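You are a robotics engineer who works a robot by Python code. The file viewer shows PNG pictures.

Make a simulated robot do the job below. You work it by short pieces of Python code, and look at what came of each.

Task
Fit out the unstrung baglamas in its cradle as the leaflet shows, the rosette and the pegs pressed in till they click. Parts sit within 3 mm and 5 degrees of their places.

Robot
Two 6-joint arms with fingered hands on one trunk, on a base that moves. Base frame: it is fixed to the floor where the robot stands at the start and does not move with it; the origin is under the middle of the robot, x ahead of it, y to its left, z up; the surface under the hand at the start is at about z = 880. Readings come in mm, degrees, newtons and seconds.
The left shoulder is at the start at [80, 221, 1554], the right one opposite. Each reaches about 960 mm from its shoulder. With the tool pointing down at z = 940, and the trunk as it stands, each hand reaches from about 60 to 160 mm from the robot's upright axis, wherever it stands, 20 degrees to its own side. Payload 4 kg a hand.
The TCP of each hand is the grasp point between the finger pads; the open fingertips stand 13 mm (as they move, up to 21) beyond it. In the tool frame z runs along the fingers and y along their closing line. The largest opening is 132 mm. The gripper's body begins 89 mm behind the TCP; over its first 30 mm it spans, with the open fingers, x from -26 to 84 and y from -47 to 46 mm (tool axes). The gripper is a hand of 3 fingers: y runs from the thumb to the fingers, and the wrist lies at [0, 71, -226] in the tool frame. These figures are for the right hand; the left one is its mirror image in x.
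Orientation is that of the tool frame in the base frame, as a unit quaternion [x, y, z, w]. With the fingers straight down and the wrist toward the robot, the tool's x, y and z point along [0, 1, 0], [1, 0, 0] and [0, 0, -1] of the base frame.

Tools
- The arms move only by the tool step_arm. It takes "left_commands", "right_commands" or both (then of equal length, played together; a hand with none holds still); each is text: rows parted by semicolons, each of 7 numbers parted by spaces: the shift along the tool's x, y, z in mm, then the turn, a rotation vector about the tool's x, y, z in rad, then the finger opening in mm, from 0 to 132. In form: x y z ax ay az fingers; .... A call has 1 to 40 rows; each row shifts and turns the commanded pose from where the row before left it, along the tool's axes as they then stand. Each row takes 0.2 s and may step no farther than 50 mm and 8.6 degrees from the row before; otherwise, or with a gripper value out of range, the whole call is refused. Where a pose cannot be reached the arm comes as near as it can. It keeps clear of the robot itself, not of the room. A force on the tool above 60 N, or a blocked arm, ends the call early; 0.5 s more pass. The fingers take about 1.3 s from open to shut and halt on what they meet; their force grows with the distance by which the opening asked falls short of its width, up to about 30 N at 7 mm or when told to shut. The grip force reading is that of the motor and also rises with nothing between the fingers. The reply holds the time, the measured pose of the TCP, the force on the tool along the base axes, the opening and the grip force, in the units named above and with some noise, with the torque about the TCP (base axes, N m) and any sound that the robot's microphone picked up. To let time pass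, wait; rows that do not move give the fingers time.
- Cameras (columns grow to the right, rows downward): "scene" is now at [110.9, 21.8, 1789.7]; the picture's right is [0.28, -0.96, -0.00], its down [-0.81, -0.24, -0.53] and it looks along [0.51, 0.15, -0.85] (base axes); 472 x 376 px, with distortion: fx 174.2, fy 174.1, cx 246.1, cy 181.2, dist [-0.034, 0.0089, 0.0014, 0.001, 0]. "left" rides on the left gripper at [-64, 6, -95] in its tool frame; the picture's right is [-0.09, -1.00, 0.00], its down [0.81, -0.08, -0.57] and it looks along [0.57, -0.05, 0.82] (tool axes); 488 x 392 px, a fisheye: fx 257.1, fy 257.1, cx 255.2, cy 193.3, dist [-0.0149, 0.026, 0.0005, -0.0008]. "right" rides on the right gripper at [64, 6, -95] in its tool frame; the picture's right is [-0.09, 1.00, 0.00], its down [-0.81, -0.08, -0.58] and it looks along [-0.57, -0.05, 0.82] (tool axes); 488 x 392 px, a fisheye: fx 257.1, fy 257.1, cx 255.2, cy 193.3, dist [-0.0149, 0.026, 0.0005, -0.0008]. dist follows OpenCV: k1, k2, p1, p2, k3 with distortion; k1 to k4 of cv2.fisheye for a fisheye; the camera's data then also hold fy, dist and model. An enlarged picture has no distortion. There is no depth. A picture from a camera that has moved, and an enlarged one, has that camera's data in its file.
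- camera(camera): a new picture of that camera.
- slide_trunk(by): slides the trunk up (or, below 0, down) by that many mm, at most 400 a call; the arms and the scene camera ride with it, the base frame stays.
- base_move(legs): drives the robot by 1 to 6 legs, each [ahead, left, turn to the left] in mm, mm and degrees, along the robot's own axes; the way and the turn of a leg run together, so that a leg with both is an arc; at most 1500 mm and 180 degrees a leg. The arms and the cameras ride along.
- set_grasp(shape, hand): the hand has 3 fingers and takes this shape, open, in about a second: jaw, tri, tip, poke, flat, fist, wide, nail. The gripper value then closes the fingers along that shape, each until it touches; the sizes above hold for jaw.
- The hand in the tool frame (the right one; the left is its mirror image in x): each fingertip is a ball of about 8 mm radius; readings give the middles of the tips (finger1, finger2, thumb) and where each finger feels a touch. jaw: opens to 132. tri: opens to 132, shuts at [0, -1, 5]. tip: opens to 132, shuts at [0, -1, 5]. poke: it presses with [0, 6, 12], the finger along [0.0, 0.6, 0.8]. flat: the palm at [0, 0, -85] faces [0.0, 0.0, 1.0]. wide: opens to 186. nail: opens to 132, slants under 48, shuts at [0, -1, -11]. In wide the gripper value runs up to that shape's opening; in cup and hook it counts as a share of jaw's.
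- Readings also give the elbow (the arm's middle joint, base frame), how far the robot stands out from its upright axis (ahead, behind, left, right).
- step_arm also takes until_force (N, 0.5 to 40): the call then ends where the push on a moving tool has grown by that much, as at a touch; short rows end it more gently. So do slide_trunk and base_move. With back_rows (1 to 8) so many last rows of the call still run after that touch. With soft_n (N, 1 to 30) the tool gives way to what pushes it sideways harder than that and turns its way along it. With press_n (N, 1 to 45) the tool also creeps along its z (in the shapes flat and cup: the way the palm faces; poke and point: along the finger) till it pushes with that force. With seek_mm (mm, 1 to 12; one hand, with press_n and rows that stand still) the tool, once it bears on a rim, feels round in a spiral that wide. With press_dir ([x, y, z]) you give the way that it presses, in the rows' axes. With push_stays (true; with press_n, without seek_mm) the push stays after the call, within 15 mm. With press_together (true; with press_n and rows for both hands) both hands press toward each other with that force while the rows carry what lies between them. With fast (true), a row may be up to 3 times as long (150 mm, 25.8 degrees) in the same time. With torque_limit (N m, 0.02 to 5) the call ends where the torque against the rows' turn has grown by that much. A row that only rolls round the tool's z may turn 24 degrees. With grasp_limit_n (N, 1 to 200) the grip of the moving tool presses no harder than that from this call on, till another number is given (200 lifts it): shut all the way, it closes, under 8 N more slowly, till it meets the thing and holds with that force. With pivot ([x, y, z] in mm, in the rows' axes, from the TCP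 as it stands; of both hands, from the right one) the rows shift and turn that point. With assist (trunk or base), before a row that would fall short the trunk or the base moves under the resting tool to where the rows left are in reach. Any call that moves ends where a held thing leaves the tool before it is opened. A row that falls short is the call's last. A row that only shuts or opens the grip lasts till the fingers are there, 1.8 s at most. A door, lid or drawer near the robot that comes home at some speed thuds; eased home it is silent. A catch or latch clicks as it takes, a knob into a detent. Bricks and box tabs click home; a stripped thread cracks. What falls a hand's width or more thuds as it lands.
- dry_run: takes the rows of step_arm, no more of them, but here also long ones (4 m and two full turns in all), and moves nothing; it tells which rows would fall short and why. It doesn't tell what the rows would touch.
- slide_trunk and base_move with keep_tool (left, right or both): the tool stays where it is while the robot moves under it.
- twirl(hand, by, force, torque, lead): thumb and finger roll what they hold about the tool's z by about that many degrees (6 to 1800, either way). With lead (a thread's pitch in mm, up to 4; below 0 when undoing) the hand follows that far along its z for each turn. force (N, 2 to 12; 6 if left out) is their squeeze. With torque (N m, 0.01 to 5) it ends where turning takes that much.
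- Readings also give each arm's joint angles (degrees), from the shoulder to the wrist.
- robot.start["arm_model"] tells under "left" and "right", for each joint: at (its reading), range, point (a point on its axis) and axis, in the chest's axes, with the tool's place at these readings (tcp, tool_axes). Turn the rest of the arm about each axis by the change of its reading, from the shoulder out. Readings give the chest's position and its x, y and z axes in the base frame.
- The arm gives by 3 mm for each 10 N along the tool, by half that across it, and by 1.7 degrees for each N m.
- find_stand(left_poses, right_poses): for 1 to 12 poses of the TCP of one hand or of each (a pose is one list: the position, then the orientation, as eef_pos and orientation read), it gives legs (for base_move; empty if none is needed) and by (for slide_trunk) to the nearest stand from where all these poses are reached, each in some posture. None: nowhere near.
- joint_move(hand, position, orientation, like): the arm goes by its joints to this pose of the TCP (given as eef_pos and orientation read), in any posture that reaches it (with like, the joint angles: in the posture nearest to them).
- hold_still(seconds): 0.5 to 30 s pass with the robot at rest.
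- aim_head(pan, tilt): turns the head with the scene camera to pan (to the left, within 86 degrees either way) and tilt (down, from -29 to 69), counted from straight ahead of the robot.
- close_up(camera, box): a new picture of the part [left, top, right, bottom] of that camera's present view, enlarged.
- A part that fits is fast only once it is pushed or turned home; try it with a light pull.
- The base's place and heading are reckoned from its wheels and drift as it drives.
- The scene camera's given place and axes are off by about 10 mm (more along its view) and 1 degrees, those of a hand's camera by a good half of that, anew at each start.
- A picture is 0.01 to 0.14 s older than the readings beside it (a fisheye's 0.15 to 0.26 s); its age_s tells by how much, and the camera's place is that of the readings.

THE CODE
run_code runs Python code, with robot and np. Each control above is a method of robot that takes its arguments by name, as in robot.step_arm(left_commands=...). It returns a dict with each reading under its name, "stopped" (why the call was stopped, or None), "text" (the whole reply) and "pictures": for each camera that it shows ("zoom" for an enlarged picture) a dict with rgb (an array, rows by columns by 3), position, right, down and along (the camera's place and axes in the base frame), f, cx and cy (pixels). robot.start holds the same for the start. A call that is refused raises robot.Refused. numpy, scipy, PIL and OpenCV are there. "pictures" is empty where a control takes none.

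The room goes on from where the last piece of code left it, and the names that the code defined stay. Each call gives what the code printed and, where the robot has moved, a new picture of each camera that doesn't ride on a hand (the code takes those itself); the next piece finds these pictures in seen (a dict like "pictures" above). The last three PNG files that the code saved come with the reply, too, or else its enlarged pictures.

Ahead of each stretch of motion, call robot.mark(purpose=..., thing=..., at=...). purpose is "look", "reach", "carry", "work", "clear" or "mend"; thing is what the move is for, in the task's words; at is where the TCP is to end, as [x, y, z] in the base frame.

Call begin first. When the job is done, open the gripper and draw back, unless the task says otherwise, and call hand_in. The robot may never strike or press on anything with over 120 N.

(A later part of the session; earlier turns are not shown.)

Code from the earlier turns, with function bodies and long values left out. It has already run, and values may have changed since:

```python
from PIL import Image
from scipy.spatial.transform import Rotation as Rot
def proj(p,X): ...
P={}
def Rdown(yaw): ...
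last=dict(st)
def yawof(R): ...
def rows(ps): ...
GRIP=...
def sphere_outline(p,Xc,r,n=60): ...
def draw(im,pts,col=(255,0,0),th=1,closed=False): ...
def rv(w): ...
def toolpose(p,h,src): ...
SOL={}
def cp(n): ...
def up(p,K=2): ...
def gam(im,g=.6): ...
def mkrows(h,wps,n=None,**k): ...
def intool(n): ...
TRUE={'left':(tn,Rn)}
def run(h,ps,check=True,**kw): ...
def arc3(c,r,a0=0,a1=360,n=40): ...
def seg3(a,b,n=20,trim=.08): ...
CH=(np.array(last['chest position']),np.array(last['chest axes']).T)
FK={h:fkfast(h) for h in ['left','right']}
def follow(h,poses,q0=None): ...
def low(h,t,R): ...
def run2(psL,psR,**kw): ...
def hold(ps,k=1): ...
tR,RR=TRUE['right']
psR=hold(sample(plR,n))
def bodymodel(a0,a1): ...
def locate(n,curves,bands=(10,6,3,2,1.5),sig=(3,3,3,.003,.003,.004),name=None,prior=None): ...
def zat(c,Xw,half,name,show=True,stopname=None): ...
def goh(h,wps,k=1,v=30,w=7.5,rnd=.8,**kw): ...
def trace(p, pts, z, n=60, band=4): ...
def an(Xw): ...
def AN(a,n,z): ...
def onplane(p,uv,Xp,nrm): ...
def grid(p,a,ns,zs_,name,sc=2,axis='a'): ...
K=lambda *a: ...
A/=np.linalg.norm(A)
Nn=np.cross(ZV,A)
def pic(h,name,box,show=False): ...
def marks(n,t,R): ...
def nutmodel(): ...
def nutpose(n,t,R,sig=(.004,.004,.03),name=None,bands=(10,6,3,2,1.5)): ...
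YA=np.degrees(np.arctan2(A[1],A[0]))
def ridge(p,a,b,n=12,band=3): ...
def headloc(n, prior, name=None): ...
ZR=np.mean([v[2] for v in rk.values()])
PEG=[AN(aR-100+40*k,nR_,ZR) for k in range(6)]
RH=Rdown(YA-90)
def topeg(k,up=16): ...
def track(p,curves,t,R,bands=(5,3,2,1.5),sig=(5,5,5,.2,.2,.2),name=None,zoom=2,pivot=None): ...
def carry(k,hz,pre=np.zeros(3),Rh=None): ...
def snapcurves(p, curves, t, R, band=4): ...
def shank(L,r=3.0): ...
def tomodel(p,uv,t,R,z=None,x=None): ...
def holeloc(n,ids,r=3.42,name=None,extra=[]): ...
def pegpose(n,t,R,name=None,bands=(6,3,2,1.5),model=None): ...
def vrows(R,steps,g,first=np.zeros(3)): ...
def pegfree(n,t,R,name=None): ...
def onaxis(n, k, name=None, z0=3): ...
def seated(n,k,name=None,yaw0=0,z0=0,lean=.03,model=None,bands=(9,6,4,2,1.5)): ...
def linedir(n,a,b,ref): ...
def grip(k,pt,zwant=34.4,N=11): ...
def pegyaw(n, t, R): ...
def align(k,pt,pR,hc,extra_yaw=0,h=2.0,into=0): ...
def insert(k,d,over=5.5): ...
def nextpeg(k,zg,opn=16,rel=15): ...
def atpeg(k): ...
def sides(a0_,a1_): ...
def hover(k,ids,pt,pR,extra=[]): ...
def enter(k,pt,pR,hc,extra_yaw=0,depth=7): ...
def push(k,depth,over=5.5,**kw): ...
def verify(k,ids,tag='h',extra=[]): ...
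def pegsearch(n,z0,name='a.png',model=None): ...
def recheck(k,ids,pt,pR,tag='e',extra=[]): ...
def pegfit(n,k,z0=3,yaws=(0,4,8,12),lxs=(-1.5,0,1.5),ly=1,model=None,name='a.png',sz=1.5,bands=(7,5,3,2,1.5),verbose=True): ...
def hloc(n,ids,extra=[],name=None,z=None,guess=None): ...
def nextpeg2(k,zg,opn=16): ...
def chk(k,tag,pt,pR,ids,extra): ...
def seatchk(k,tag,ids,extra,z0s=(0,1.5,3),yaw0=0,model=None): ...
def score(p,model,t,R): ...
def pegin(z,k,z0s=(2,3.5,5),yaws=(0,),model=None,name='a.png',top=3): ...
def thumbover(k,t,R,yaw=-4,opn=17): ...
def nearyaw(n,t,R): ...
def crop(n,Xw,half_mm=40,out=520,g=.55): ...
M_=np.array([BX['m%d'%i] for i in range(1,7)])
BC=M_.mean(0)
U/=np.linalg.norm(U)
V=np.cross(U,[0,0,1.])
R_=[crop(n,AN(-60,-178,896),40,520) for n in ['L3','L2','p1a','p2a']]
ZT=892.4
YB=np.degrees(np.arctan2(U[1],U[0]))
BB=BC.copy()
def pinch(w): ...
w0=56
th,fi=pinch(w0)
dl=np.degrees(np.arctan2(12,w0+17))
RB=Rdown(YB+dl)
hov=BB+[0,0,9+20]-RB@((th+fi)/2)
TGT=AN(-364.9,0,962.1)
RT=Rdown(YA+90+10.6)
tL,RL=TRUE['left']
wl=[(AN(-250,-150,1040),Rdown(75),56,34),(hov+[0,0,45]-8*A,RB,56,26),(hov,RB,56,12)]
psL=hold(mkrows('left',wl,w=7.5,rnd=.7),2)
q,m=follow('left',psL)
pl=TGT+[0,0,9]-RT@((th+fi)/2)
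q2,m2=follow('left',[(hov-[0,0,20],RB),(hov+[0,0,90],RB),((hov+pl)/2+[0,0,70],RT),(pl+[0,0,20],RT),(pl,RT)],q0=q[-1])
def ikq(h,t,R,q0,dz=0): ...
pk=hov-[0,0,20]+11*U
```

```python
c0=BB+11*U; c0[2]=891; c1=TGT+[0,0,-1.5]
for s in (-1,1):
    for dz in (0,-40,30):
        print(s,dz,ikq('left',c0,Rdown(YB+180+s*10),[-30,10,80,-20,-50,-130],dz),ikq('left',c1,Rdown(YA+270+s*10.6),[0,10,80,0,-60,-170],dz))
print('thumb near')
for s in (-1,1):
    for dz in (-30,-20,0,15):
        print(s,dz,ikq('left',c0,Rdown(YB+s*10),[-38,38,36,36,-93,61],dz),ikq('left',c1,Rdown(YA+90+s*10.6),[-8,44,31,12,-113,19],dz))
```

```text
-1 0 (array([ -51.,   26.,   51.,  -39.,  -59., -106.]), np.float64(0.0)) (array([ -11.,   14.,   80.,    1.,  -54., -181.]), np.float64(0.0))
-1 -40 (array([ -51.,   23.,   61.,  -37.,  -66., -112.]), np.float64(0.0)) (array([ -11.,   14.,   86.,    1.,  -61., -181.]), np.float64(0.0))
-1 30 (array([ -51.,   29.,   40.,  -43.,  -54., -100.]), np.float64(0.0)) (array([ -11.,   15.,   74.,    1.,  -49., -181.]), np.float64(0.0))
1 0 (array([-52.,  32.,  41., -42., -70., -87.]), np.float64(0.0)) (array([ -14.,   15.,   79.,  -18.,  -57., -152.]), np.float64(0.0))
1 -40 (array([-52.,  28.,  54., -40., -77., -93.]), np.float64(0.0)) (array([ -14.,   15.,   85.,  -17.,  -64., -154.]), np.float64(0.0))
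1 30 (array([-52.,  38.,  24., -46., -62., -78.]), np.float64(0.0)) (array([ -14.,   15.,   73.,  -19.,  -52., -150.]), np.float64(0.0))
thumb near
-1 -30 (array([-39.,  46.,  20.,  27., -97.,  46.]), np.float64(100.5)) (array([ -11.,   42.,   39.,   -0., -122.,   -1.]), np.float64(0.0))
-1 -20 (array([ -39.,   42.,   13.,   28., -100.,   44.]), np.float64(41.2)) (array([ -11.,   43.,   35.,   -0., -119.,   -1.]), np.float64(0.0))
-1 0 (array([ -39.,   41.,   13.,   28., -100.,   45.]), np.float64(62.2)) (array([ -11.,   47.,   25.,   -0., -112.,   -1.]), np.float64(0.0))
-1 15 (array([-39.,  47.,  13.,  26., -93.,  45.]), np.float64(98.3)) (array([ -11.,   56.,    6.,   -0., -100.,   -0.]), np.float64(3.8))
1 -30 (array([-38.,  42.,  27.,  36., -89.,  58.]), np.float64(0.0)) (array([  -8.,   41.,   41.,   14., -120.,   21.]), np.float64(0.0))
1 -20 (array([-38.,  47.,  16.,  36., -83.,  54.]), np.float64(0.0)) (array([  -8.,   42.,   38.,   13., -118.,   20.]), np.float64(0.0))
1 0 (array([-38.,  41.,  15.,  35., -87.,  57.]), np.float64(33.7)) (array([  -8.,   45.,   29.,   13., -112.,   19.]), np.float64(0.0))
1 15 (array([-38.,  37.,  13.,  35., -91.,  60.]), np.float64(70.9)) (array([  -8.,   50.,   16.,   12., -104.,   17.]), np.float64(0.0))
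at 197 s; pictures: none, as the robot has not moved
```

```python
def fkw(h,q):
    p,Rq,J=FK[h][0](np.radians(q)); return CH[0]+CH[1]@p,CH[1]@Rq
w0=56; th,fi=pinch(w0); RB=Rdown(YB+180+10.3); print((RB@(th-fi))/np.linalg.norm(fi-th),U)
hov=BB+[0,0,9+22]-RB@((th+fi)/2)
qs=np.delete(np.array(last['left_joint angles']),2); via=hov+[0,0,75]-10*A
qv,_=ikq('left',via,RB,[-52,32,50,-42,-70,-87]); print(qv)
tL,RL=TRUE['left']; t_s,R_s=fkw('left',qs); t_v,R_v=fkw('left',qv); print(t_s-tL,np.degrees(Rot.from_matrix(R_s@RL.T).as_rotvec()))
wl=[]
for s in np.linspace(0,1,9)[1:]:
    t_,R_=fkw('left',qs+(qv-qs)*s); t_=t_+(1-s)*(tL-t_s)+s*(via-t_v); R_=rv((1-s)*Rot.from_matrix(RL@R_s.T).as_rotvec()+s*Rot.from_matrix(RB@R_v.T).as_rotvec())@R_
    wl.append((t_,R_,48+8*s,34)); print(np.round(an(t_)),round(yawof(R_)),round(np.degrees(np.arccos(-R_[2,2]))))
wl+=[(hov+[0,0,25],RB,56,22),(hov,RB,56,12)]
psL=hold(mkrows('left',wl,w=8,rnd=.7),2); q,m=follow('left',psL); print(len(psL),m,np.round(q[-1]))
tR,RR=TRUE['right']; eR=AN(195,-115,1095)
psR=mkrows('right',[(tR+[0,0,30]-8*Nn,RR,17,16),(eR,RH@rv([0,0,-.15]),30,22)],rnd=.8); psR=hold(psR,len(psL)-len(psR))
print(robot.dry_run(left_commands=rows(psL),right_commands=rows(psR))['text'])
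```

```text
[0.76 0.65 0.01] [0.77 0.64 0.  ]
[ -52.   25.   68.  -39.  -86. -100.]
[-3.24 -3.62  3.52] [ 0.01 -0.53 -0.4 ]
[-465.   32. 1055.] 90 16
[-401.   64. 1049.] 65 29
[-323.   76. 1046.] 36 38
[-239.   62. 1039.] -1 42
[-163.   23. 1027.] -40 40
[-108.  -33. 1010.] -74 31
[-80. -90. 994.] -103 18
code158:12: RuntimeWarning: invalid value encountered in arccos
  wl.append((t_,R_,48+8*s,34)); print(np.round(an(t_)),round(yawof(R_)),round(np.degrees(np.arccos(-R_[2,2]))))
Traceback (most recent call last):
  File "code158", line 12, in <module>
    wl.append((t_,R_,48+8*s,34)); print(np.round(an(t_)),round(yawof(R_)),round(np.degrees(np.arccos(-R_[2,2]))))
                                                                          ~~~~~^^^^^^^^^^^^^^^^^^^^^^^^^^^^^^^^^
ValueError: cannot convert float NaN to integer
at 197 s; pictures: none, as the robot has not moved
```

```python
a_s=an(tL); a_v=an(via)
def pathL(tilt,bulge,zb):
    wl=[]
    for s in np.linspace(0,1,11)[1:]:
        b=np.sin(np.pi*s**.8); an_=a_s+(a_v-a_s)*np.array([s,s,s**2])+np.array([0,bulge*b,zb*b])
        yaw=111.5+(yawof(RB)-111.5)*s
        R_=rv(A*np.radians(tilt)*b)@Rdown(yaw)
        wl.append((AN(*an_),R_,48+8*s,34))
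    return wl+[(hov+[0,0,25],RB,56,22),(hov,RB,56,12)]
print(yawof(RB),(rv(A*.3)@np.array([0,0,-1.]))@Nn)
for tilt in (10,15,20,25,30):
    for bulge in (0,30):
        psL=hold(mkrows('left',pathL(tilt,bulge,0),w=8,rnd=.7),2); q,m=follow('left',psL); q=np.array(q); print(tilt,bulge,len(psL),round(m,1),np.round(q.min(0)) if len(q) else None)
```

```text
-130.13623560509143 0.29552020666133955
10 0 41 -22.3 [ -53.   23.   48.  -42. -137.  -98.]
10 30 41 -19.7 [ -53.   25.   48.  -42. -135.  -98.]
15 0 41 -19.4 [ -53.   20.   48.  -43. -134.  -97.]
15 30 41 -17.0 [ -53.   25.   48.  -42. -132.  -97.]
20 0 41 -16.1 [ -53.   17.   48.  -44. -131.  -97.]
20 30 41 -14.0 [ -53.   22.   48.  -43. -129.  -97.]
25 0 41 -12.4 [ -53.   14.   48.  -45. -127.  -97.]
25 30 41 -10.5 [ -53.   18.   48.  -45. -125.  -97.]
30 0 42 -8.3 [ -53.   11.   48.  -46. -123.  -97.]
30 30 42 -6.6 [ -53.   15.   48.  -46. -122.  -97.]
at 197 s; pictures: none, as the robot has not moved
```

```python
def pathJ(pull):
    wl=[]
    for s in np.linspace(0,1,13)[1:]:
        t_,R_=fkw('left',qs+(qv-qs)*s); t_=t_+(1-s)*(tL-t_s)+s*(via-t_v); R_=rv((1-s)*Rot.from_matrix(RL@R_s.T).as_rotvec()+s*Rot.from_matrix(RB@R_v.T).as_rotvec())@R_
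        t_=t_+pull*((tL+(via-tL)*s)-t_)*np.array([1,1,0])
        wl.append((t_,R_,48+8*s,40))
    return wl+[(hov+[0,0,25],RB,56,24),(hov,RB,56,12)]
for pull in (0,.2,.35,.5):
    psL=hold(mkrows('left',pathJ(pull),w=8.4,rnd=.6),2); q,m=follow('left',psL); q=np.array(q); print(pull,len(psL),round(m,1),np.round(q.min(0)),np.round(q.max(0)))
psL=hold(mkrows('left',pathJ(.35),w=8.4,rnd=.6),2)
pts=np.array([[0,-45,0],[12,45,0],[-12,45,0],[-84,0,-95],[-70,20,-80],[-70,-20,-80]])
for t_,R_,o in psL[::3]:
    Y=np.array([an(t_+R_@p_) for p_ in pts]); print(np.round(an(t_)),'max n',round(Y[:,1].max()),'min z',round(Y[:,2].min()))
# where the leaflet is
p=seen['scene']; 
for uv in [(287,180),(358,196),(299,132),(382,149)]: print(np.round(an(onplane(p,uv,np.array([0,0,885.]),np.array([0,0,1.])))))
```

```text
0 40 4.1 [ -53.   25.   48.  -41. -111.  -98.] [ 13.  30.  81.  42. -75.  91.]
0.2 40 4.1 [ -53.   21.   48.  -41. -111.  -98.] [ 13.  30.  83.  42. -75.  91.]
0.35 40 4.1 [ -53.   17.   48.  -41. -111.  -98.] [ 13.  30.  88.  42. -75.  91.]
0.5 40 4.1 [ -53.   14.   48.  -41. -111.  -98.] [ 13.  30.  92.  42. -75.  91.]
[-511.  -12. 1070.] max n 72 min z 1070
[-485.    1. 1061.] max n 70 min z 1057
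[-437.   18. 1052.] max n 56 min z 1040
[-383.   28. 1048.] max n 66 min z 1028
[-326.   27. 1045.] max n 64 min z 1019
[-267.   16. 1040.] max n 53 min z 1011
[-213.   -5. 1032.] max n 27 min z 1003
[-166.  -33. 1020.] max n -13 min z 995
[-128.  -65. 1007.] max n -58 min z 988
[-100.  -96.  996.] max n -74 min z 985
[ -81. -125.  989.] max n -90 min z 986
[ -66. -138.  954.] max n -98 min z 954
[ -62. -138.  914.] max n -98 min z 914
[ -62. -138.  913.] max n -98 min z 913
[-186.  121.  885.]
[234. 132. 885.]
[-171.  572.  885.]
[417. 576. 885.]
at 197 s; pictures: none, as the robot has not moved
```

```python
psL=hold(mkrows('left',pathJ(.5),w=8.3,rnd=.6),2); print(len(psL))
if len(psL)>41: psL=psL[:41]
tR,RR=TRUE['right']; eR=AN(195,-115,1095)
psR=mkrows('right',[(tR+[0,0,30]-8*Nn,RR,17,16),(eR,RH@rv([0,0,-.15]),30,22)],rnd=.8); psR=hold(psR,len(psL)-len(psR))
tx=robot.dry_run(left_commands=rows(psL),right_commands=rows(psR))['text']; print(tx)
if 'fall short' not in tx:
    robot.mark(purpose='reach',thing='bridge (the right hand draws back from the pegs)',at=(hov-[0,0,22]).tolist())
    r=run2(psL,psR); print(r['left_fingertips'],r['left_gripper_width'])
    pic('left','lb1',[120,70,390,300],show=True); pic('right','rv1',[130,40,350,260],show=True)
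```

```text
40
every row is in reach
left fingertips at the last pose, as now bent (base frame): [[525.0, 75.0, 923.0], [544.0, 59.0, 923.0], [577.0, 116.0, 925.0]]
right fingertips at the last pose, as now bent (base frame): [[663.0, -157.0, 1090.0], [651.0, -136.0, 1090.0], [687.0, -129.0, 1091.0]]
t 205.4 stopped: None
left [555.9, 90.9, 913.3] F [-1.1, 0.2, 0.2] T [-0.02, 0.01, 0.01] w 55.1 grip 0.0 q [-53.2, 28.2, 0.0, 51.1, -41.0, -75.5, -89.7]
right [671.3, -138.8, 1096.0] F [-0.5, 0.2, 0.4] T [-0.02, -0.02, -0.01] w 28.3 grip 0.0 q [33.7, 8.1, 0.0, 111.5, 25.4, -87.7, 144.6]
  | left_mean force: [-0.11, 0.14, -0.15]
  | right_mean force: [0.19, -0.05, 0.03]
[[-11.9, 36.1, -6.2], [12.1, 35.5, -5.7], [0.2, -36.9, -6.6]] 55.1
at 205 s; pictures: scene, lb1.png, rv1.png
```

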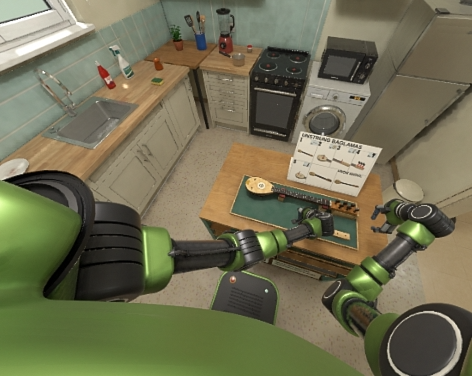

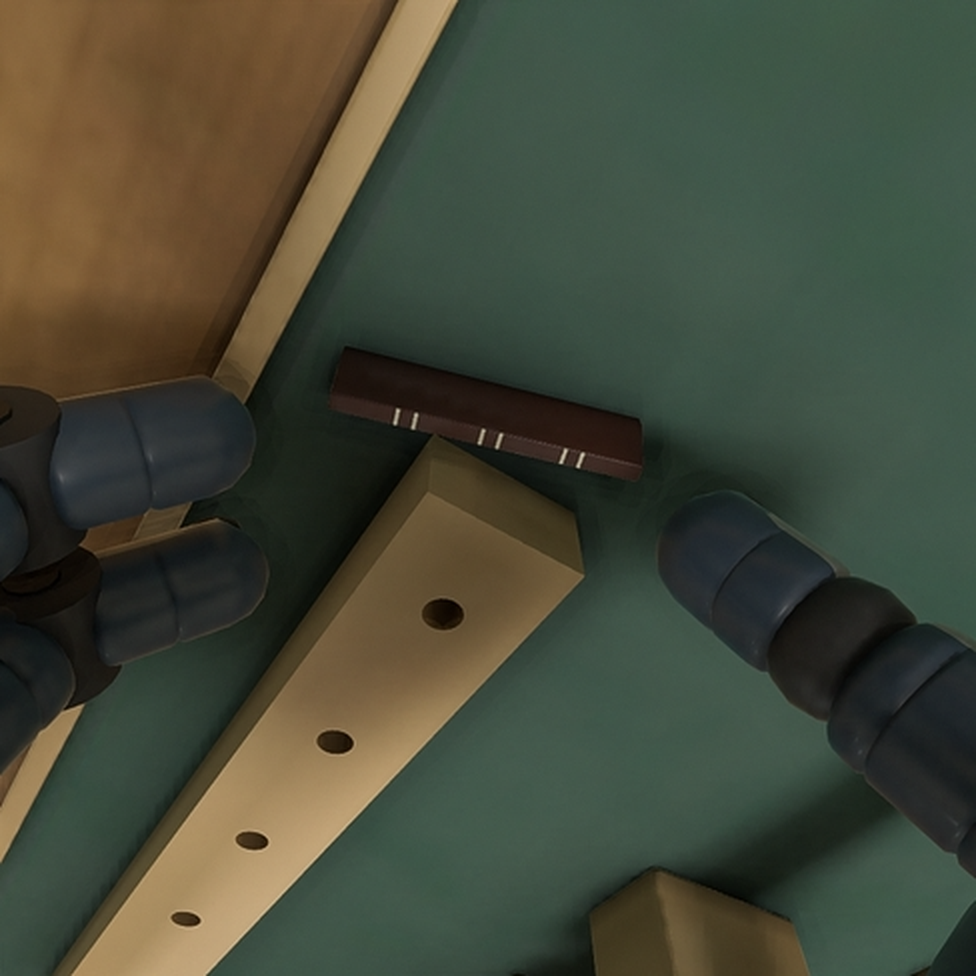

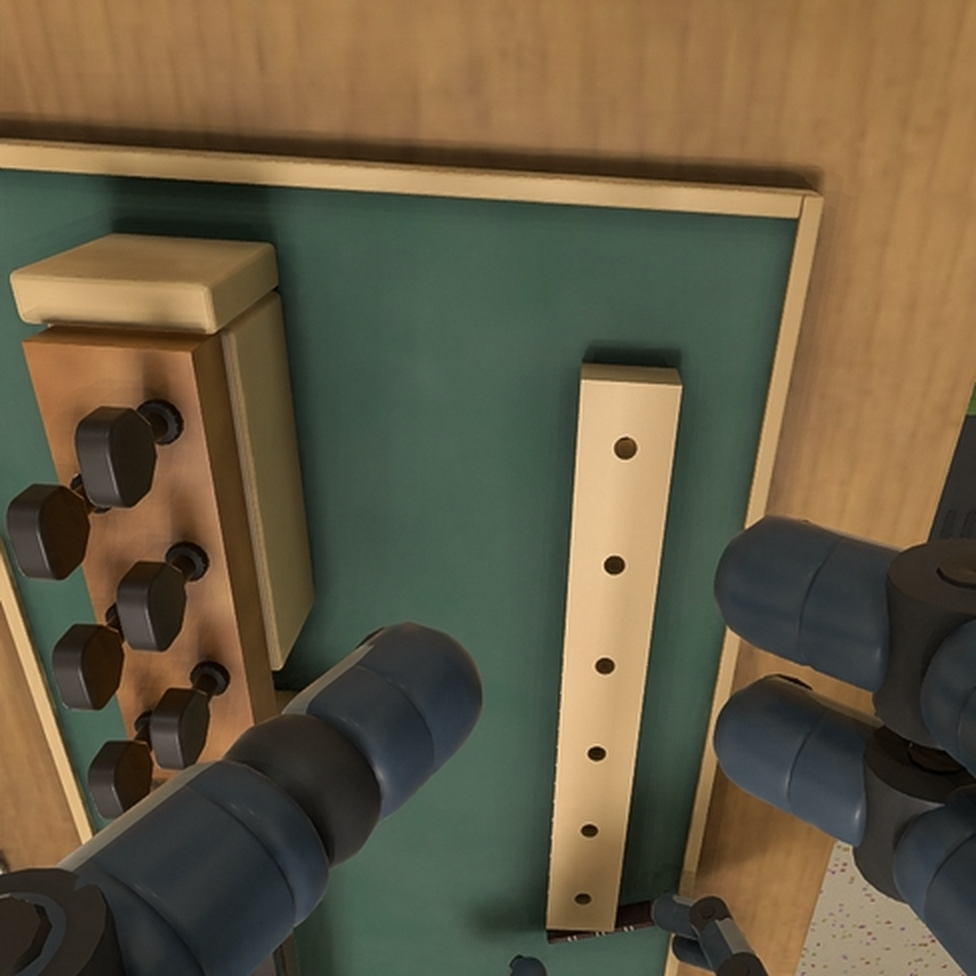

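```python
# bridge frame: x along the bar, y across, z up, origin under the middle of its foot
RBr=np.stack([U,-V,np.array([0,0,1.])],1); HB=10.9
def bmodel(side=1,ends=True,hb=None):
    hb=hb or HB
    m=[seg3((-24,side*4.5,0),(24,side*4.5,0),30),seg3((-24,-side*1.3,hb),(24,-side*1.3,hb),30)]
    for x in (-14.6,-11.9,-1.35,1.35,11.9,14.6): pass
    if ends:
        for e in (-25,25): m+= [seg3((e,side*4.2,3.2),(e,side*1.6,hb-.8),10),seg3((e,-1,hb),(e,1,hb),5)]
    return m
print(np.round((M_-BC)@U,2))
pic('left','lb1z',[195,135,315,255])
cs=[(BB+c[0]@RBr.T,c[1]@RBr.T) for c in bmodel()]+[seg3(AN(-58.4,-143,ZR),AN(-58.4,-117,ZR),20),seg3(AN(-56,-145,ZR),AN(-30,-145,ZR),20),seg3(AN(-56,-115,ZR),AN(-30,-115,ZR),20)]
tt,Rt=locate('lb1z',cs,bands=(16,10,6,3,2,1.5),sig=(3,3,3,.006,.006,.006),name='a.png'); TRUE['left']=(tt,Rt)
print('tilt',np.degrees(Rot.from_matrix(RB.T@Rt).as_rotvec()))
tips=np.array(r['left_fingertips']); print('tips in bridge frame',np.round((tt+tips@Rt.T-BB)@RBr,1))
```

```text
[ 14.65  11.94   1.31  -1.39 -11.93 -14.59]
locate lb1z [555.26  90.57 913.75] yaw -130.7 d [-0.64 -0.33  0.45] [-0.38  0.08 -0.28] res 0.19
tilt [-0.19  0.64  0.56]
tips in bridge frame [[-40.3  -0.5  27.5]
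 [-35.7 -24.1  27.3]
 [ 33.7  -0.1  27.8]]
at 205 s; pictures: a.png
```

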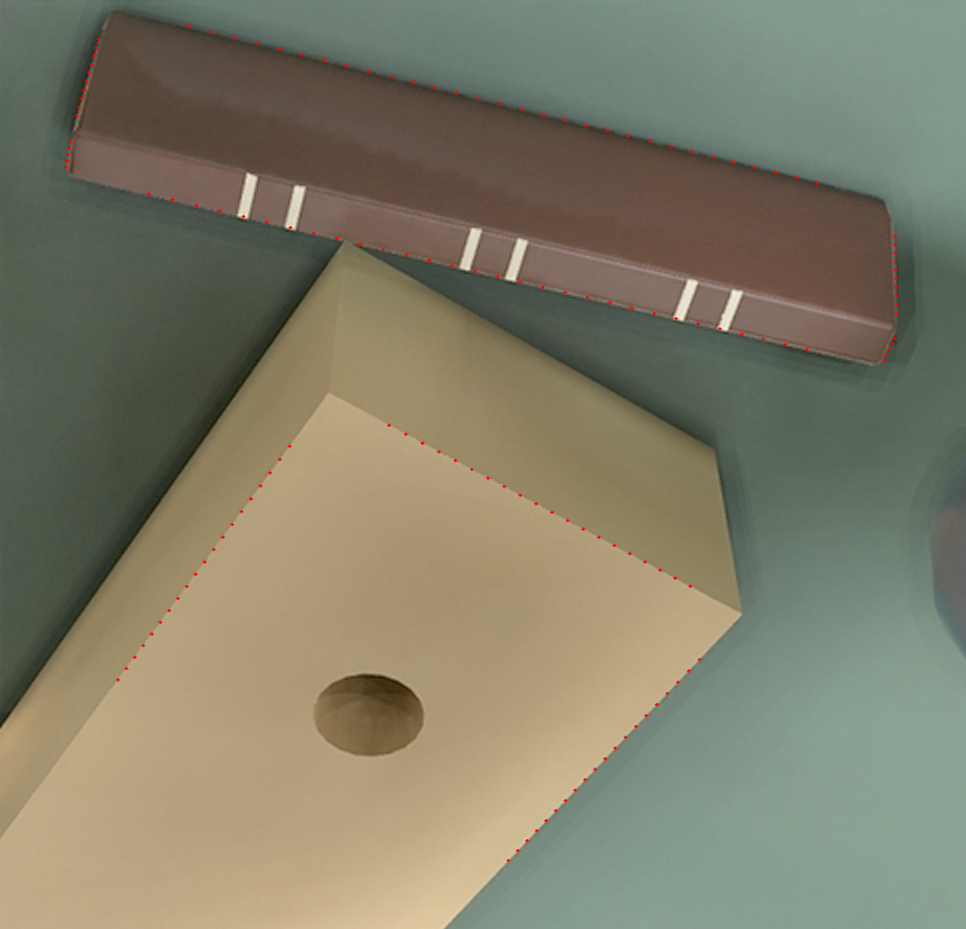

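```python
pic('left','lb1f',[130,135,220,225]); pic('left','lb1t',[285,165,375,255])
ims=[]
for n in ('lb1f','lb1t'):
    q=intool(n); im=gam(q['rgb'],.5).copy()
    for c_,r_ in zip(tips,(8,8,9)):
        draw(im,sphere_outline(q,c_,r_),closed=True)
    ims.append(im)
Image.fromarray(np.hstack(ims)).resize((1464,732),Image.LANCZOS).save('a.png')
zat('right',BB+[0,0,20],40,'rv2',show=False); Image.fromarray(gam(up(P['rv2'],2)['rgb'],.55)).save('b.png')
```

```text
at 205 s; pictures: a.png, b.png
```

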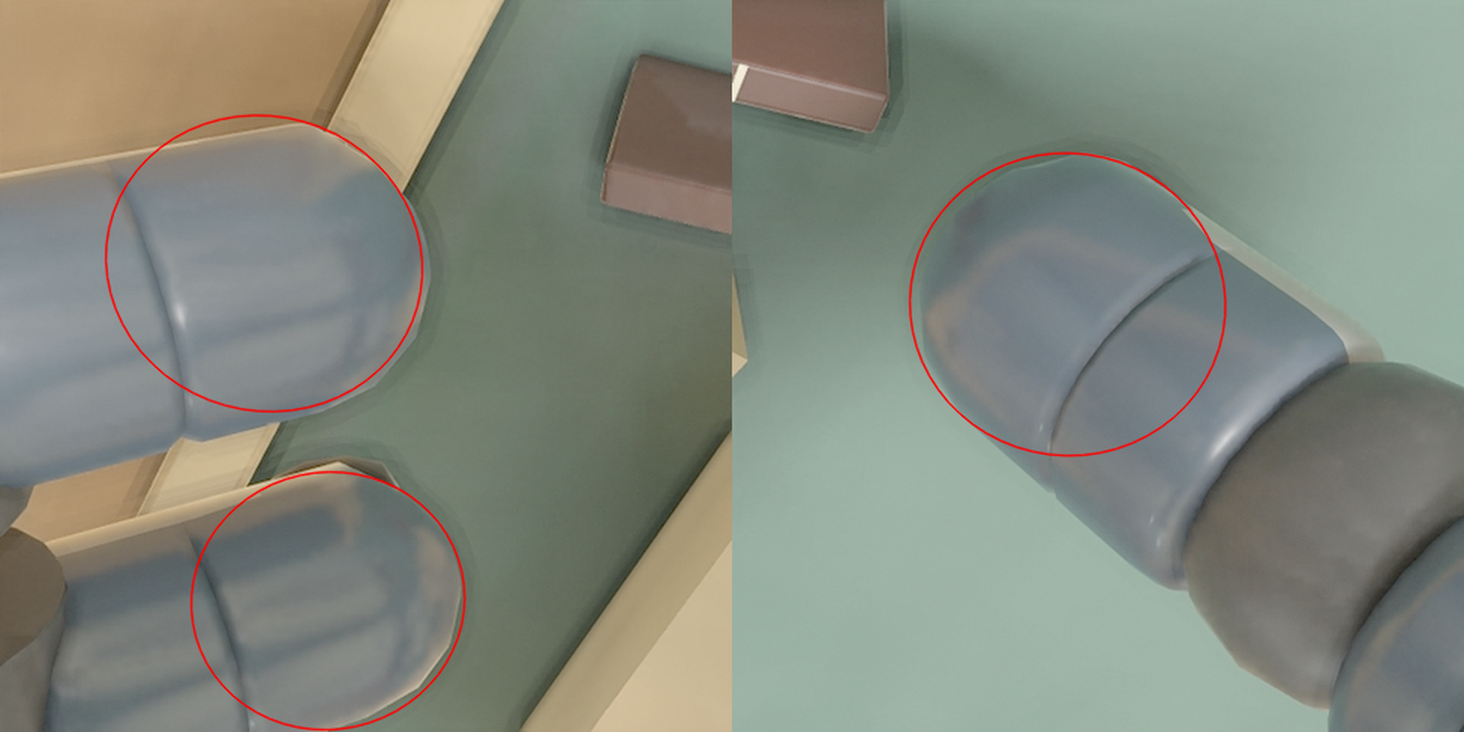

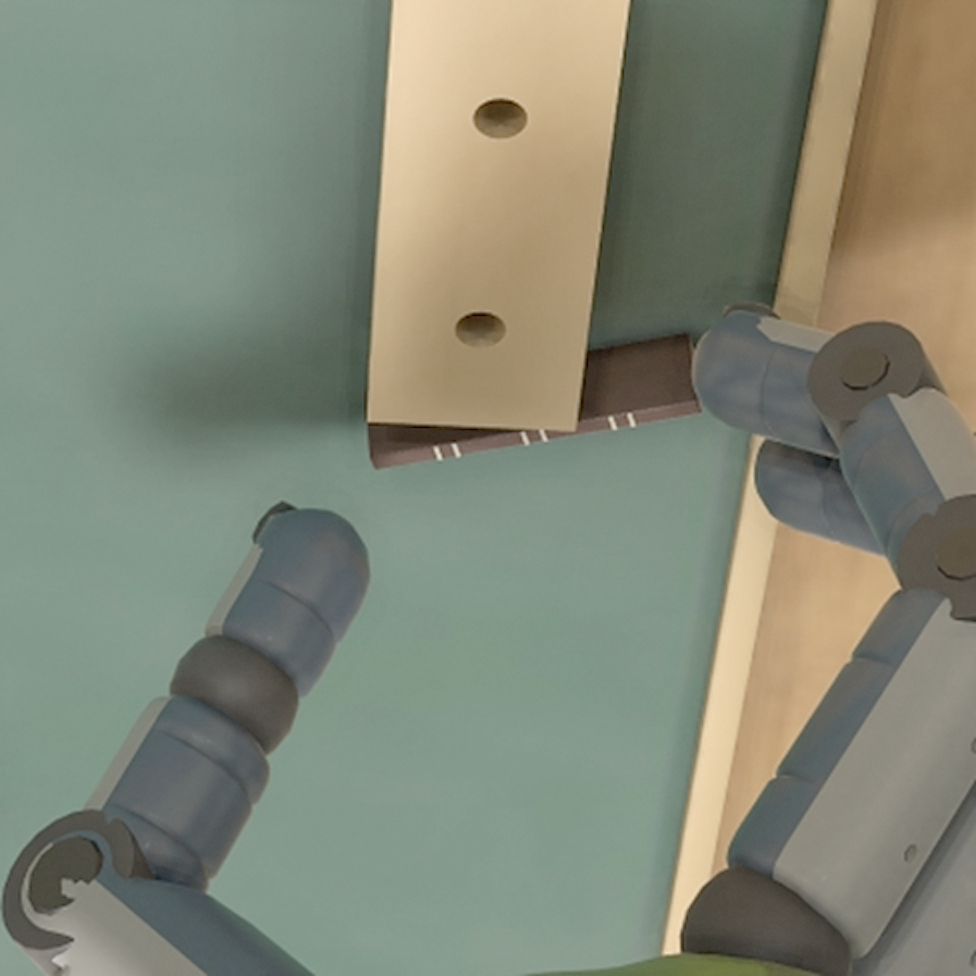

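```python
RB=Rdown(YB+180+10.6)
def zc(w): return np.interp(w,[48,50,53,56],[-10.35,-9.5,-7.9,-6.4])
def pose_mid(u,h,w,R=None,base=None): 
    R=RB if R is None else R; base=BB if base is None else base
    return (base+u*U+[0,0,h]-R@np.array([-5.85,-.4,zc(w)]),R,w)
wps=[pose_mid(0.3,19,55)+(5,),pose_mid(.7,13.5,53)+(3,),pose_mid(2.8,12.2,50)+(1.5,)]
ps=hold(mkrows('left',wps,w=3,rnd=.45),3); print(len(ps))
r=run('left',ps,until_force=4)
def bchk(tag,tb,Rb,rack=True,bands=(10,6,3,2,1.5)):
    n='lb'+tag; pic('left',n,[175,135,335,275]); te,Re=toolpose(P[n],'left','eef')
    cs=[seg3(AN(-58.4,-143,ZR),AN(-58.4,-117,ZR),20),seg3(AN(-56,-145,ZR),AN(-30,-145,ZR),20),seg3(AN(-56,-115,ZR),AN(-30,-115,ZR),20),arc3(PEG[0],3.4,0,360,24)]
    tt,Rt=locate(n,cs,bands=bands,sig=(2,2,1.5,.004,.004,.005),name='b.png',prior=(TRUE['left'][0],rv(SOL['D']['lb1z'][3:])@Re)); TRUE['left']=(tt,Rt)
    t,R,e=track(cp(n),bmodel(),tb,Rb,bands=bands,sig=(3,3,.2,.005,.005,.06),name='a.png'); print('bridge',np.round((t-BB)@RBr,2),np.degrees(Rot.from_matrix(RBr.T@R).as_rotvec()),e)
    tips=np.array(last['left_fingertips']); print('tips',tips.tolist(),'in bridge frame\n',np.round((tt+tips@Rt.T-t)@R,1)); return t,R
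tb,Rb=bchk('2',BB+1.5*U,RBr)
```

```text
12
t 208.0 stopped: None
left [559.5, 94.1, 893.0] F [-0.8, 0.5, 0.7] T [-0.02, 0.01, 0.0] w 51.0 grip 3.7 q [-52.7, 31.6, 0.0, 41.9, -42.3, -72.1, -86.0]
  | left_mean force: [-0.27, -0.38, 0.97]
  | left_touch: [[-10.1, 25.1, -9.7], -, [-2.3, -24.3, -8.5]]
  | right_mean force: [0.18, 0.04, 0.12]
expected [559.78  94.8  895.11] -129.84
locate lb2 [559.65  94.94 893.97] yaw -129.85 d [0.15 0.84 0.97] [-0.3   0.13 -0.19] res 0.08
bridge [ 1.89 -0.19 -0.04] [ 0.04  0.09 -0.33] 0.146461834197178
tips [[-12.8, 32.4, -9.0], [12.4, 31.3, -8.6], [0.1, -32.3, -10.2]] in bridge frame
 [[-32.6   0.9  10.7]
 [-26.8 -23.6  10.2]
 [ 33.4   0.5  11.8]]
at 208 s; pictures: scene, b.png, a.png
```

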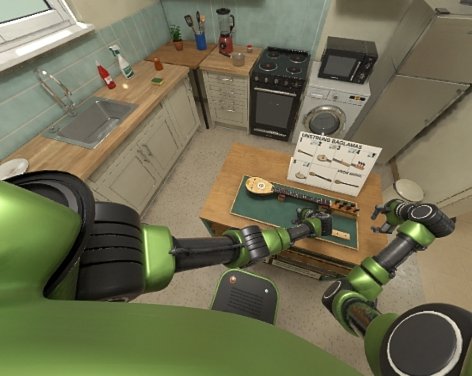

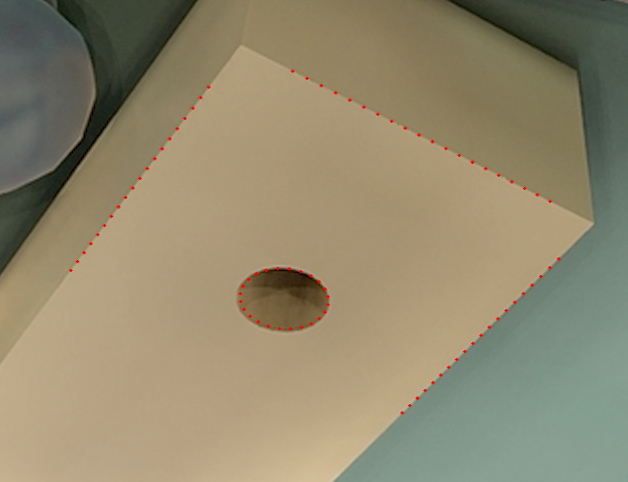

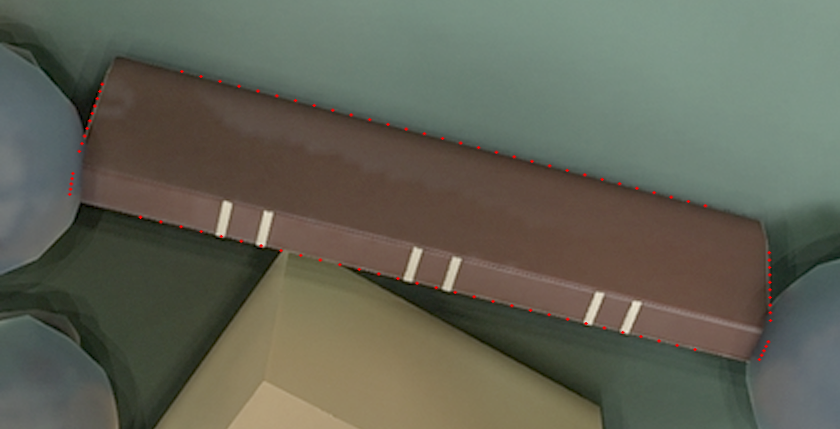

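```python
pic('left','lb2f',[140,135,220,215]); pic('left','lb2t',[275,165,355,245])
tt,Rt=TRUE['left']; tips=np.array(last['left_fingertips'])
ims=[]
for n in ('lb2f','lb2t'):
    SOL['D'][n]=SOL['D']['lb2']; q=intool(n); im=gam(q['rgb'],.5).copy()
    for c_,r_ in zip(tips,(8,8,9)): draw(im,sphere_outline(q,c_,r_),closed=True)
    for e in (-25,25):
        Y=np.array([[e,4.5,0],[e,4.5,2.3],[e,1.3,HB],[e,-1.3,HB],[e,-4.5,2.3],[e,-4.5,0]]); draw(im,proj(q,(tb+Y@Rb.T-tt)@Rt),(0,255,0),closed=True)
    ims.append(im)
Image.fromarray(np.hstack(ims)).resize((1464,732),Image.LANCZOS).save('a.png')
zat('right',BB+[0,0,10],30,'rv3',show=False); Image.fromarray(gam(up(P['rv3'],2)['rgb'],.55)).save('b.png')
print(np.round((tt+np.array([c for c in last['left_touch'] if c is not None])@Rt.T-tb)@Rb,1))
```

```text
[[-24.9  -0.3  11.4]
 [ 25.    1.4  10.1]]
at 208 s; pictures: a.png, b.png
```

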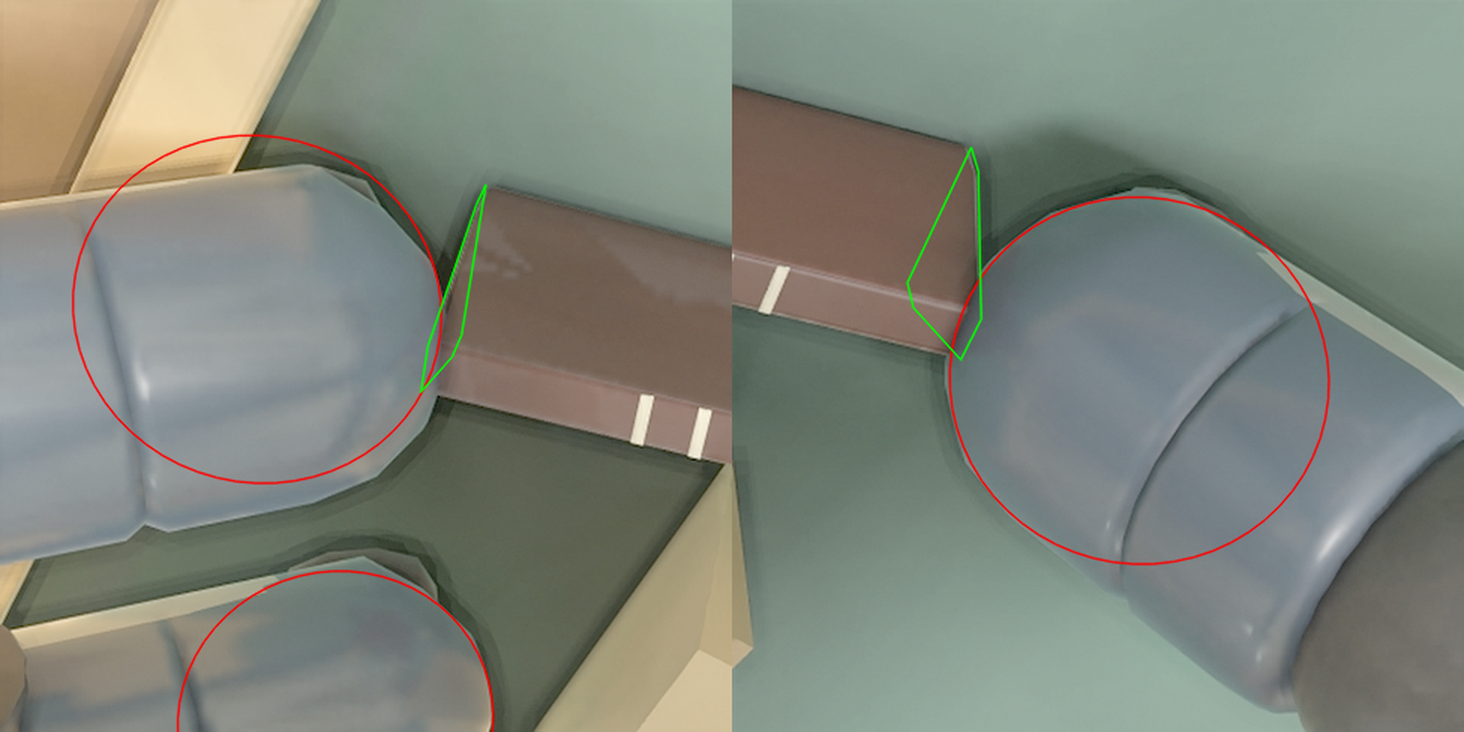

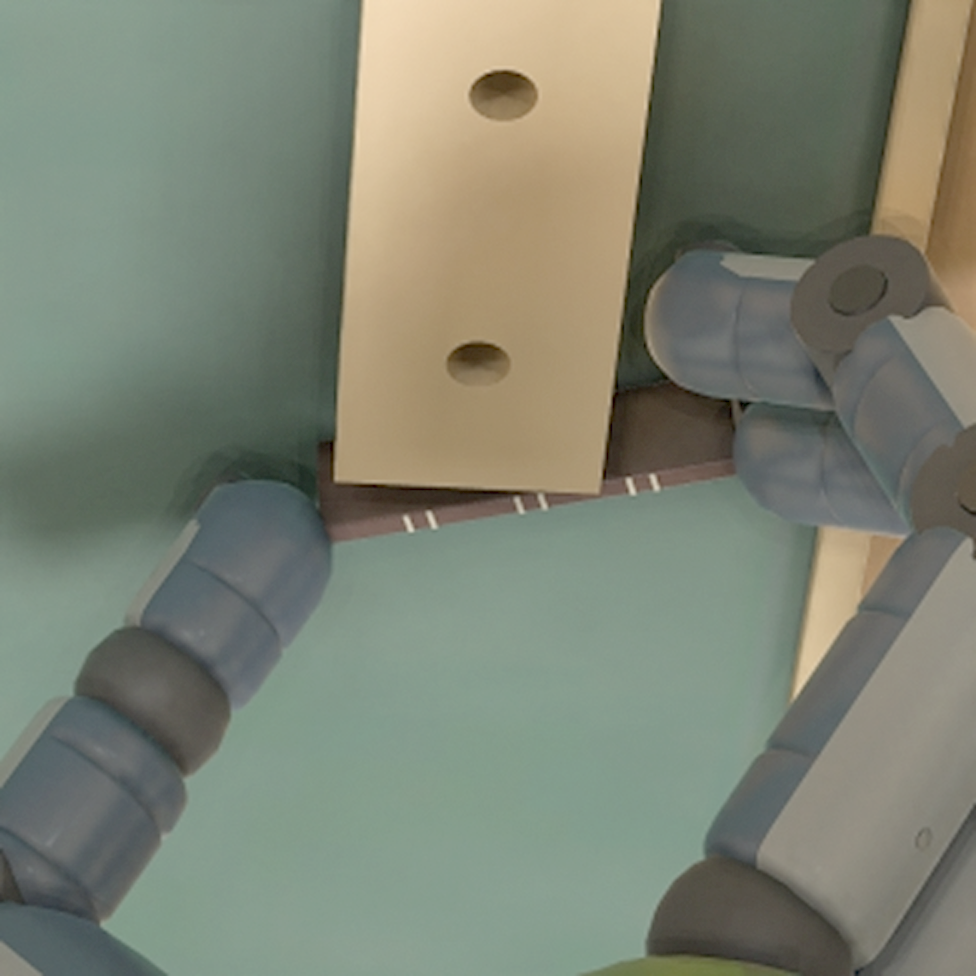

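```python
r=run('left','; '.join(['0 0 0 0 0 0 47']*7),press_n=6.5,grasp_limit_n=3)
print(r['text'][:200])
tb,Rb=bchk('3',tb,Rb); tt,Rt=TRUE['left']
print(last.get('left_touch')); print(np.round((tt+np.array([c for c in last['left_touch'] if c is not None])@Rt.T-tb)@Rb,1))
def tipview(tag,t,R):
    pic('left','lb%sf'%tag,[140,135,220,215]); pic('left','lb%st'%tag,[275,165,355,245]); tt,Rt=TRUE['left']; tips=np.array(last['left_fingertips']); ims=[]
    for n in ('lb%sf'%tag,'lb%st'%tag):
        q=intool(n); im=gam(q['rgb'],.5).copy()
        for c_,r_ in zip(tips,(8,8,9)): draw(im,sphere_outline(q,c_,r_),closed=True)
        for e in (-25,25):
            Y=np.array([[e,4.5,0],[e,4.5,2.3],[e,1.3,HB],[e,-1.3,HB],[e,-4.5,2.3],[e,-4.5,0]]); draw(im,proj(q,(t+Y@R.T-tt)@Rt),(0,255,0),closed=True)
        ims.append(im)
    Image.fromarray(np.hstack(ims)).resize((1464,732),Image.LANCZOS).save('c.png')
tipview('3',tb,Rb)
```

```text
t 210.2 stopped: None
left [560.5, 95.2, 890.0] F [-0.4, 1.1, 7.3] T [0.01, 0.02, 0.0] w 46.6 grip 0.3 q [-52.7, 32.5, 0.0, 39.7, -42.6, -71.0, -85.0]
  | left_mean force: [-0.3, 0.44, 4.59]
  | left_touch: [[-12.2, 33.6, -8.2], [15.3, 27.1, -2.0], [1.9, -30.4, -3.3]]
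  | right_mean force: [0.03, 0.04, -0.05]
expected [560.65  96.04 890.97] -129.85
time_s: 210.2
left_eef_pos: [560.5, 95.2, 890.0]
left_orientation: [0.941, -0.339, -0.003, -0.004]
left_ft_force: [-0.4, 1.1, 7.3]
left_mean force: [-0.3, 0.44, 4.59]
left_ft_torque: [0.01, 0.02, 0.0]
locate lb3 [560.51  94.8  890.19] yaw -129.84 d [ 0.01 -0.4   0.19] [-0.28  0.11 -0.21] res 0.09
bridge [ 2.68 -0.75 -0.1 ] [ 0.09  0.12 -0.09] 0.15932031725348683
tips [[-12.1, 32.4, -11.2], [11.9, 31.3, -11.1], [-0.1, -31.5, -11.7]] in bridge frame
 [[-32.7   0.3   9.1]
 [-27.2 -23.1   8.9]
 [ 32.3   0.3   9.7]]
[[-12.2, 33.6, -8.2], [15.3, 27.1, -2.0], [1.9, -30.4, -3.3]]
[[-33.9   0.2   6.1]
 [-22.4 -25.6  -0.2]
 [ 31.6  -1.8   1.3]]
at 210 s; pictures: scene, b.png, a.png, c.png
```

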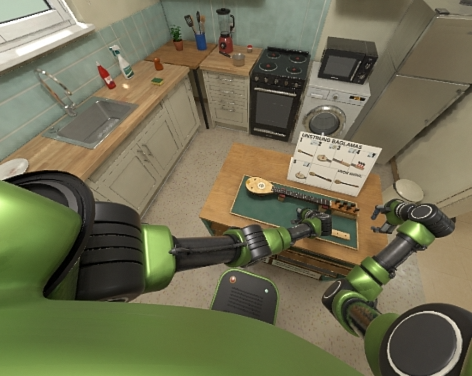

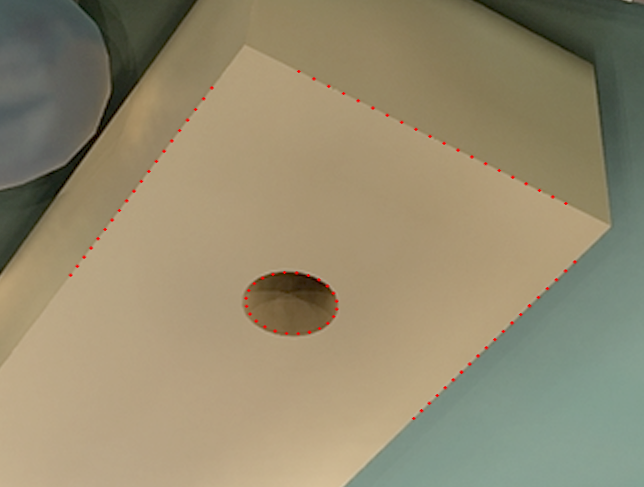

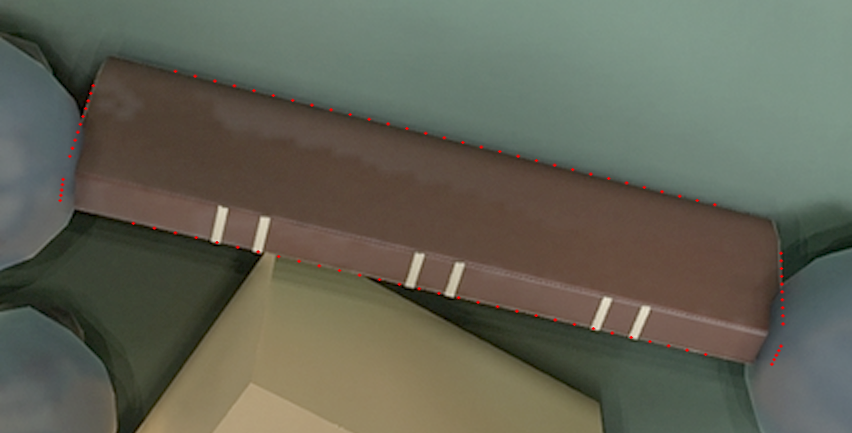

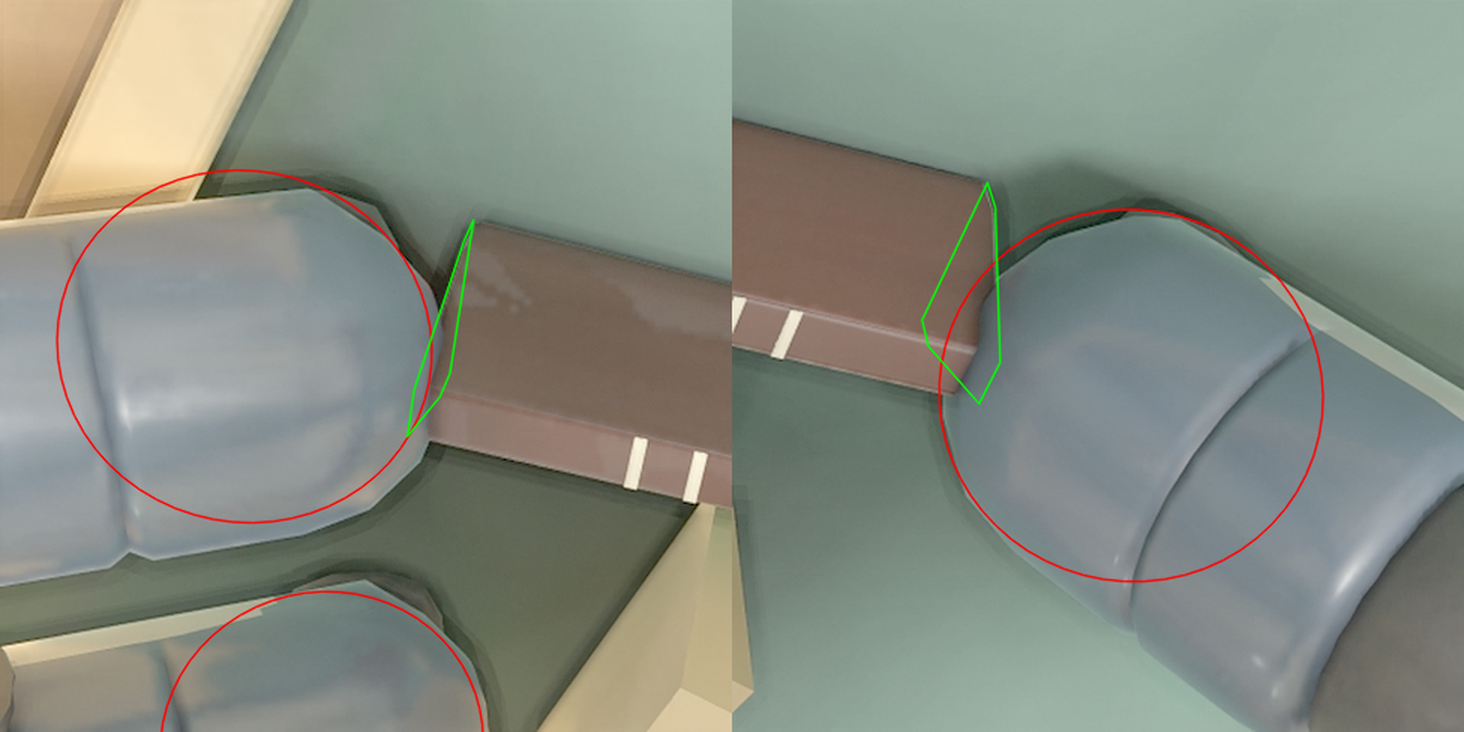

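```python
robot.mark(purpose='carry',thing='bridge',at=(TGT+[0,0,-1]).tolist())
tt,Rt=TRUE['left']; bt,bR=Rt.T@(tb-tt),Rt.T@Rb; print('bridge in tool',bt)
r=run('left',vrows(Rt,[-1.5,-2.5,-4,-5,-3,0,0],47),grasp_limit_n=3.5)
print(r['left_fingertips'],r.get('left_touch'))
def bintool(n,bt,bR,name='a.png',bands=(10,6,3,2,1.5)):
    m=[seg3((-24,4.5,0),(24,4.5,0),30),seg3((-22,-1.3,HB),(22,-1.3,HB),30),seg3((-22,1.3,HB),(22,1.3,HB),20)]+[seg3((e,4.45,.3),(e,4.45,2.2),5) for e in (-25,25)]+[seg3((e,4.3,2.9),(e,3.3,5.6),6) for e in (-25,25)]+[seg3((x,-1,HB),(x,1,HB),4) for x in (-14.62-.3,14.62+.3,-1.35-.3,1.35+.3)]
    t,R,e=track(intool(n),m,bt,bR,bands=bands,sig=(2,2,2,.05,.05,.05),name=name)
    tips=np.array(last['left_fingertips']); print('bridge in tool',np.round(t,2),'turned',np.round(np.degrees(Rot.from_matrix(bR.T@R).as_rotvec()),2),round(e,2),'tips in it',np.round((tips[[0,2]]-t)@R,1).tolist()); return t,R
pic('left','lb4',[185,135,325,245]); bt4,bR4=bintool('lb4',bt,bR)
```

```text
bridge in tool [-5.71  0.31 -2.07]
t 211.7 stopped: None
left [560.5, 95.1, 901.5] F [-0.2, 0.0, -0.3] T [-0.03, 0.03, -0.01] w 46.6 grip 0.0 q [-52.6, 30.5, 0.0, 45.2, -41.8, -73.6, -87.7]
  | left_mean force: [-0.09, 0.06, 0.21]
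  | left_touch: [[-9.0, 24.7, -10.8], -, [-0.5, -23.7, -11.7]]
  | right_mean force: [0.26, 0.02, -0.53]
expected [560.5   94.8  906.19] -129.84
[[-12.1, 32.4, -11.2], [11.9, 31.3, -11.1], [-0.1, -31.5, -11.7]] [[-9.0, 24.7, -10.8], None, [-0.5, -23.7, -11.7]]
bridge in tool [-5.73  0.29 -1.7 ] turned [-0.19 -0.14 -0.13] 0.24 tips in it [[-32.7, 0.2, 9.5], [32.3, 0.4, 10.0]]
at 212 s; pictures: scene, a.png
```

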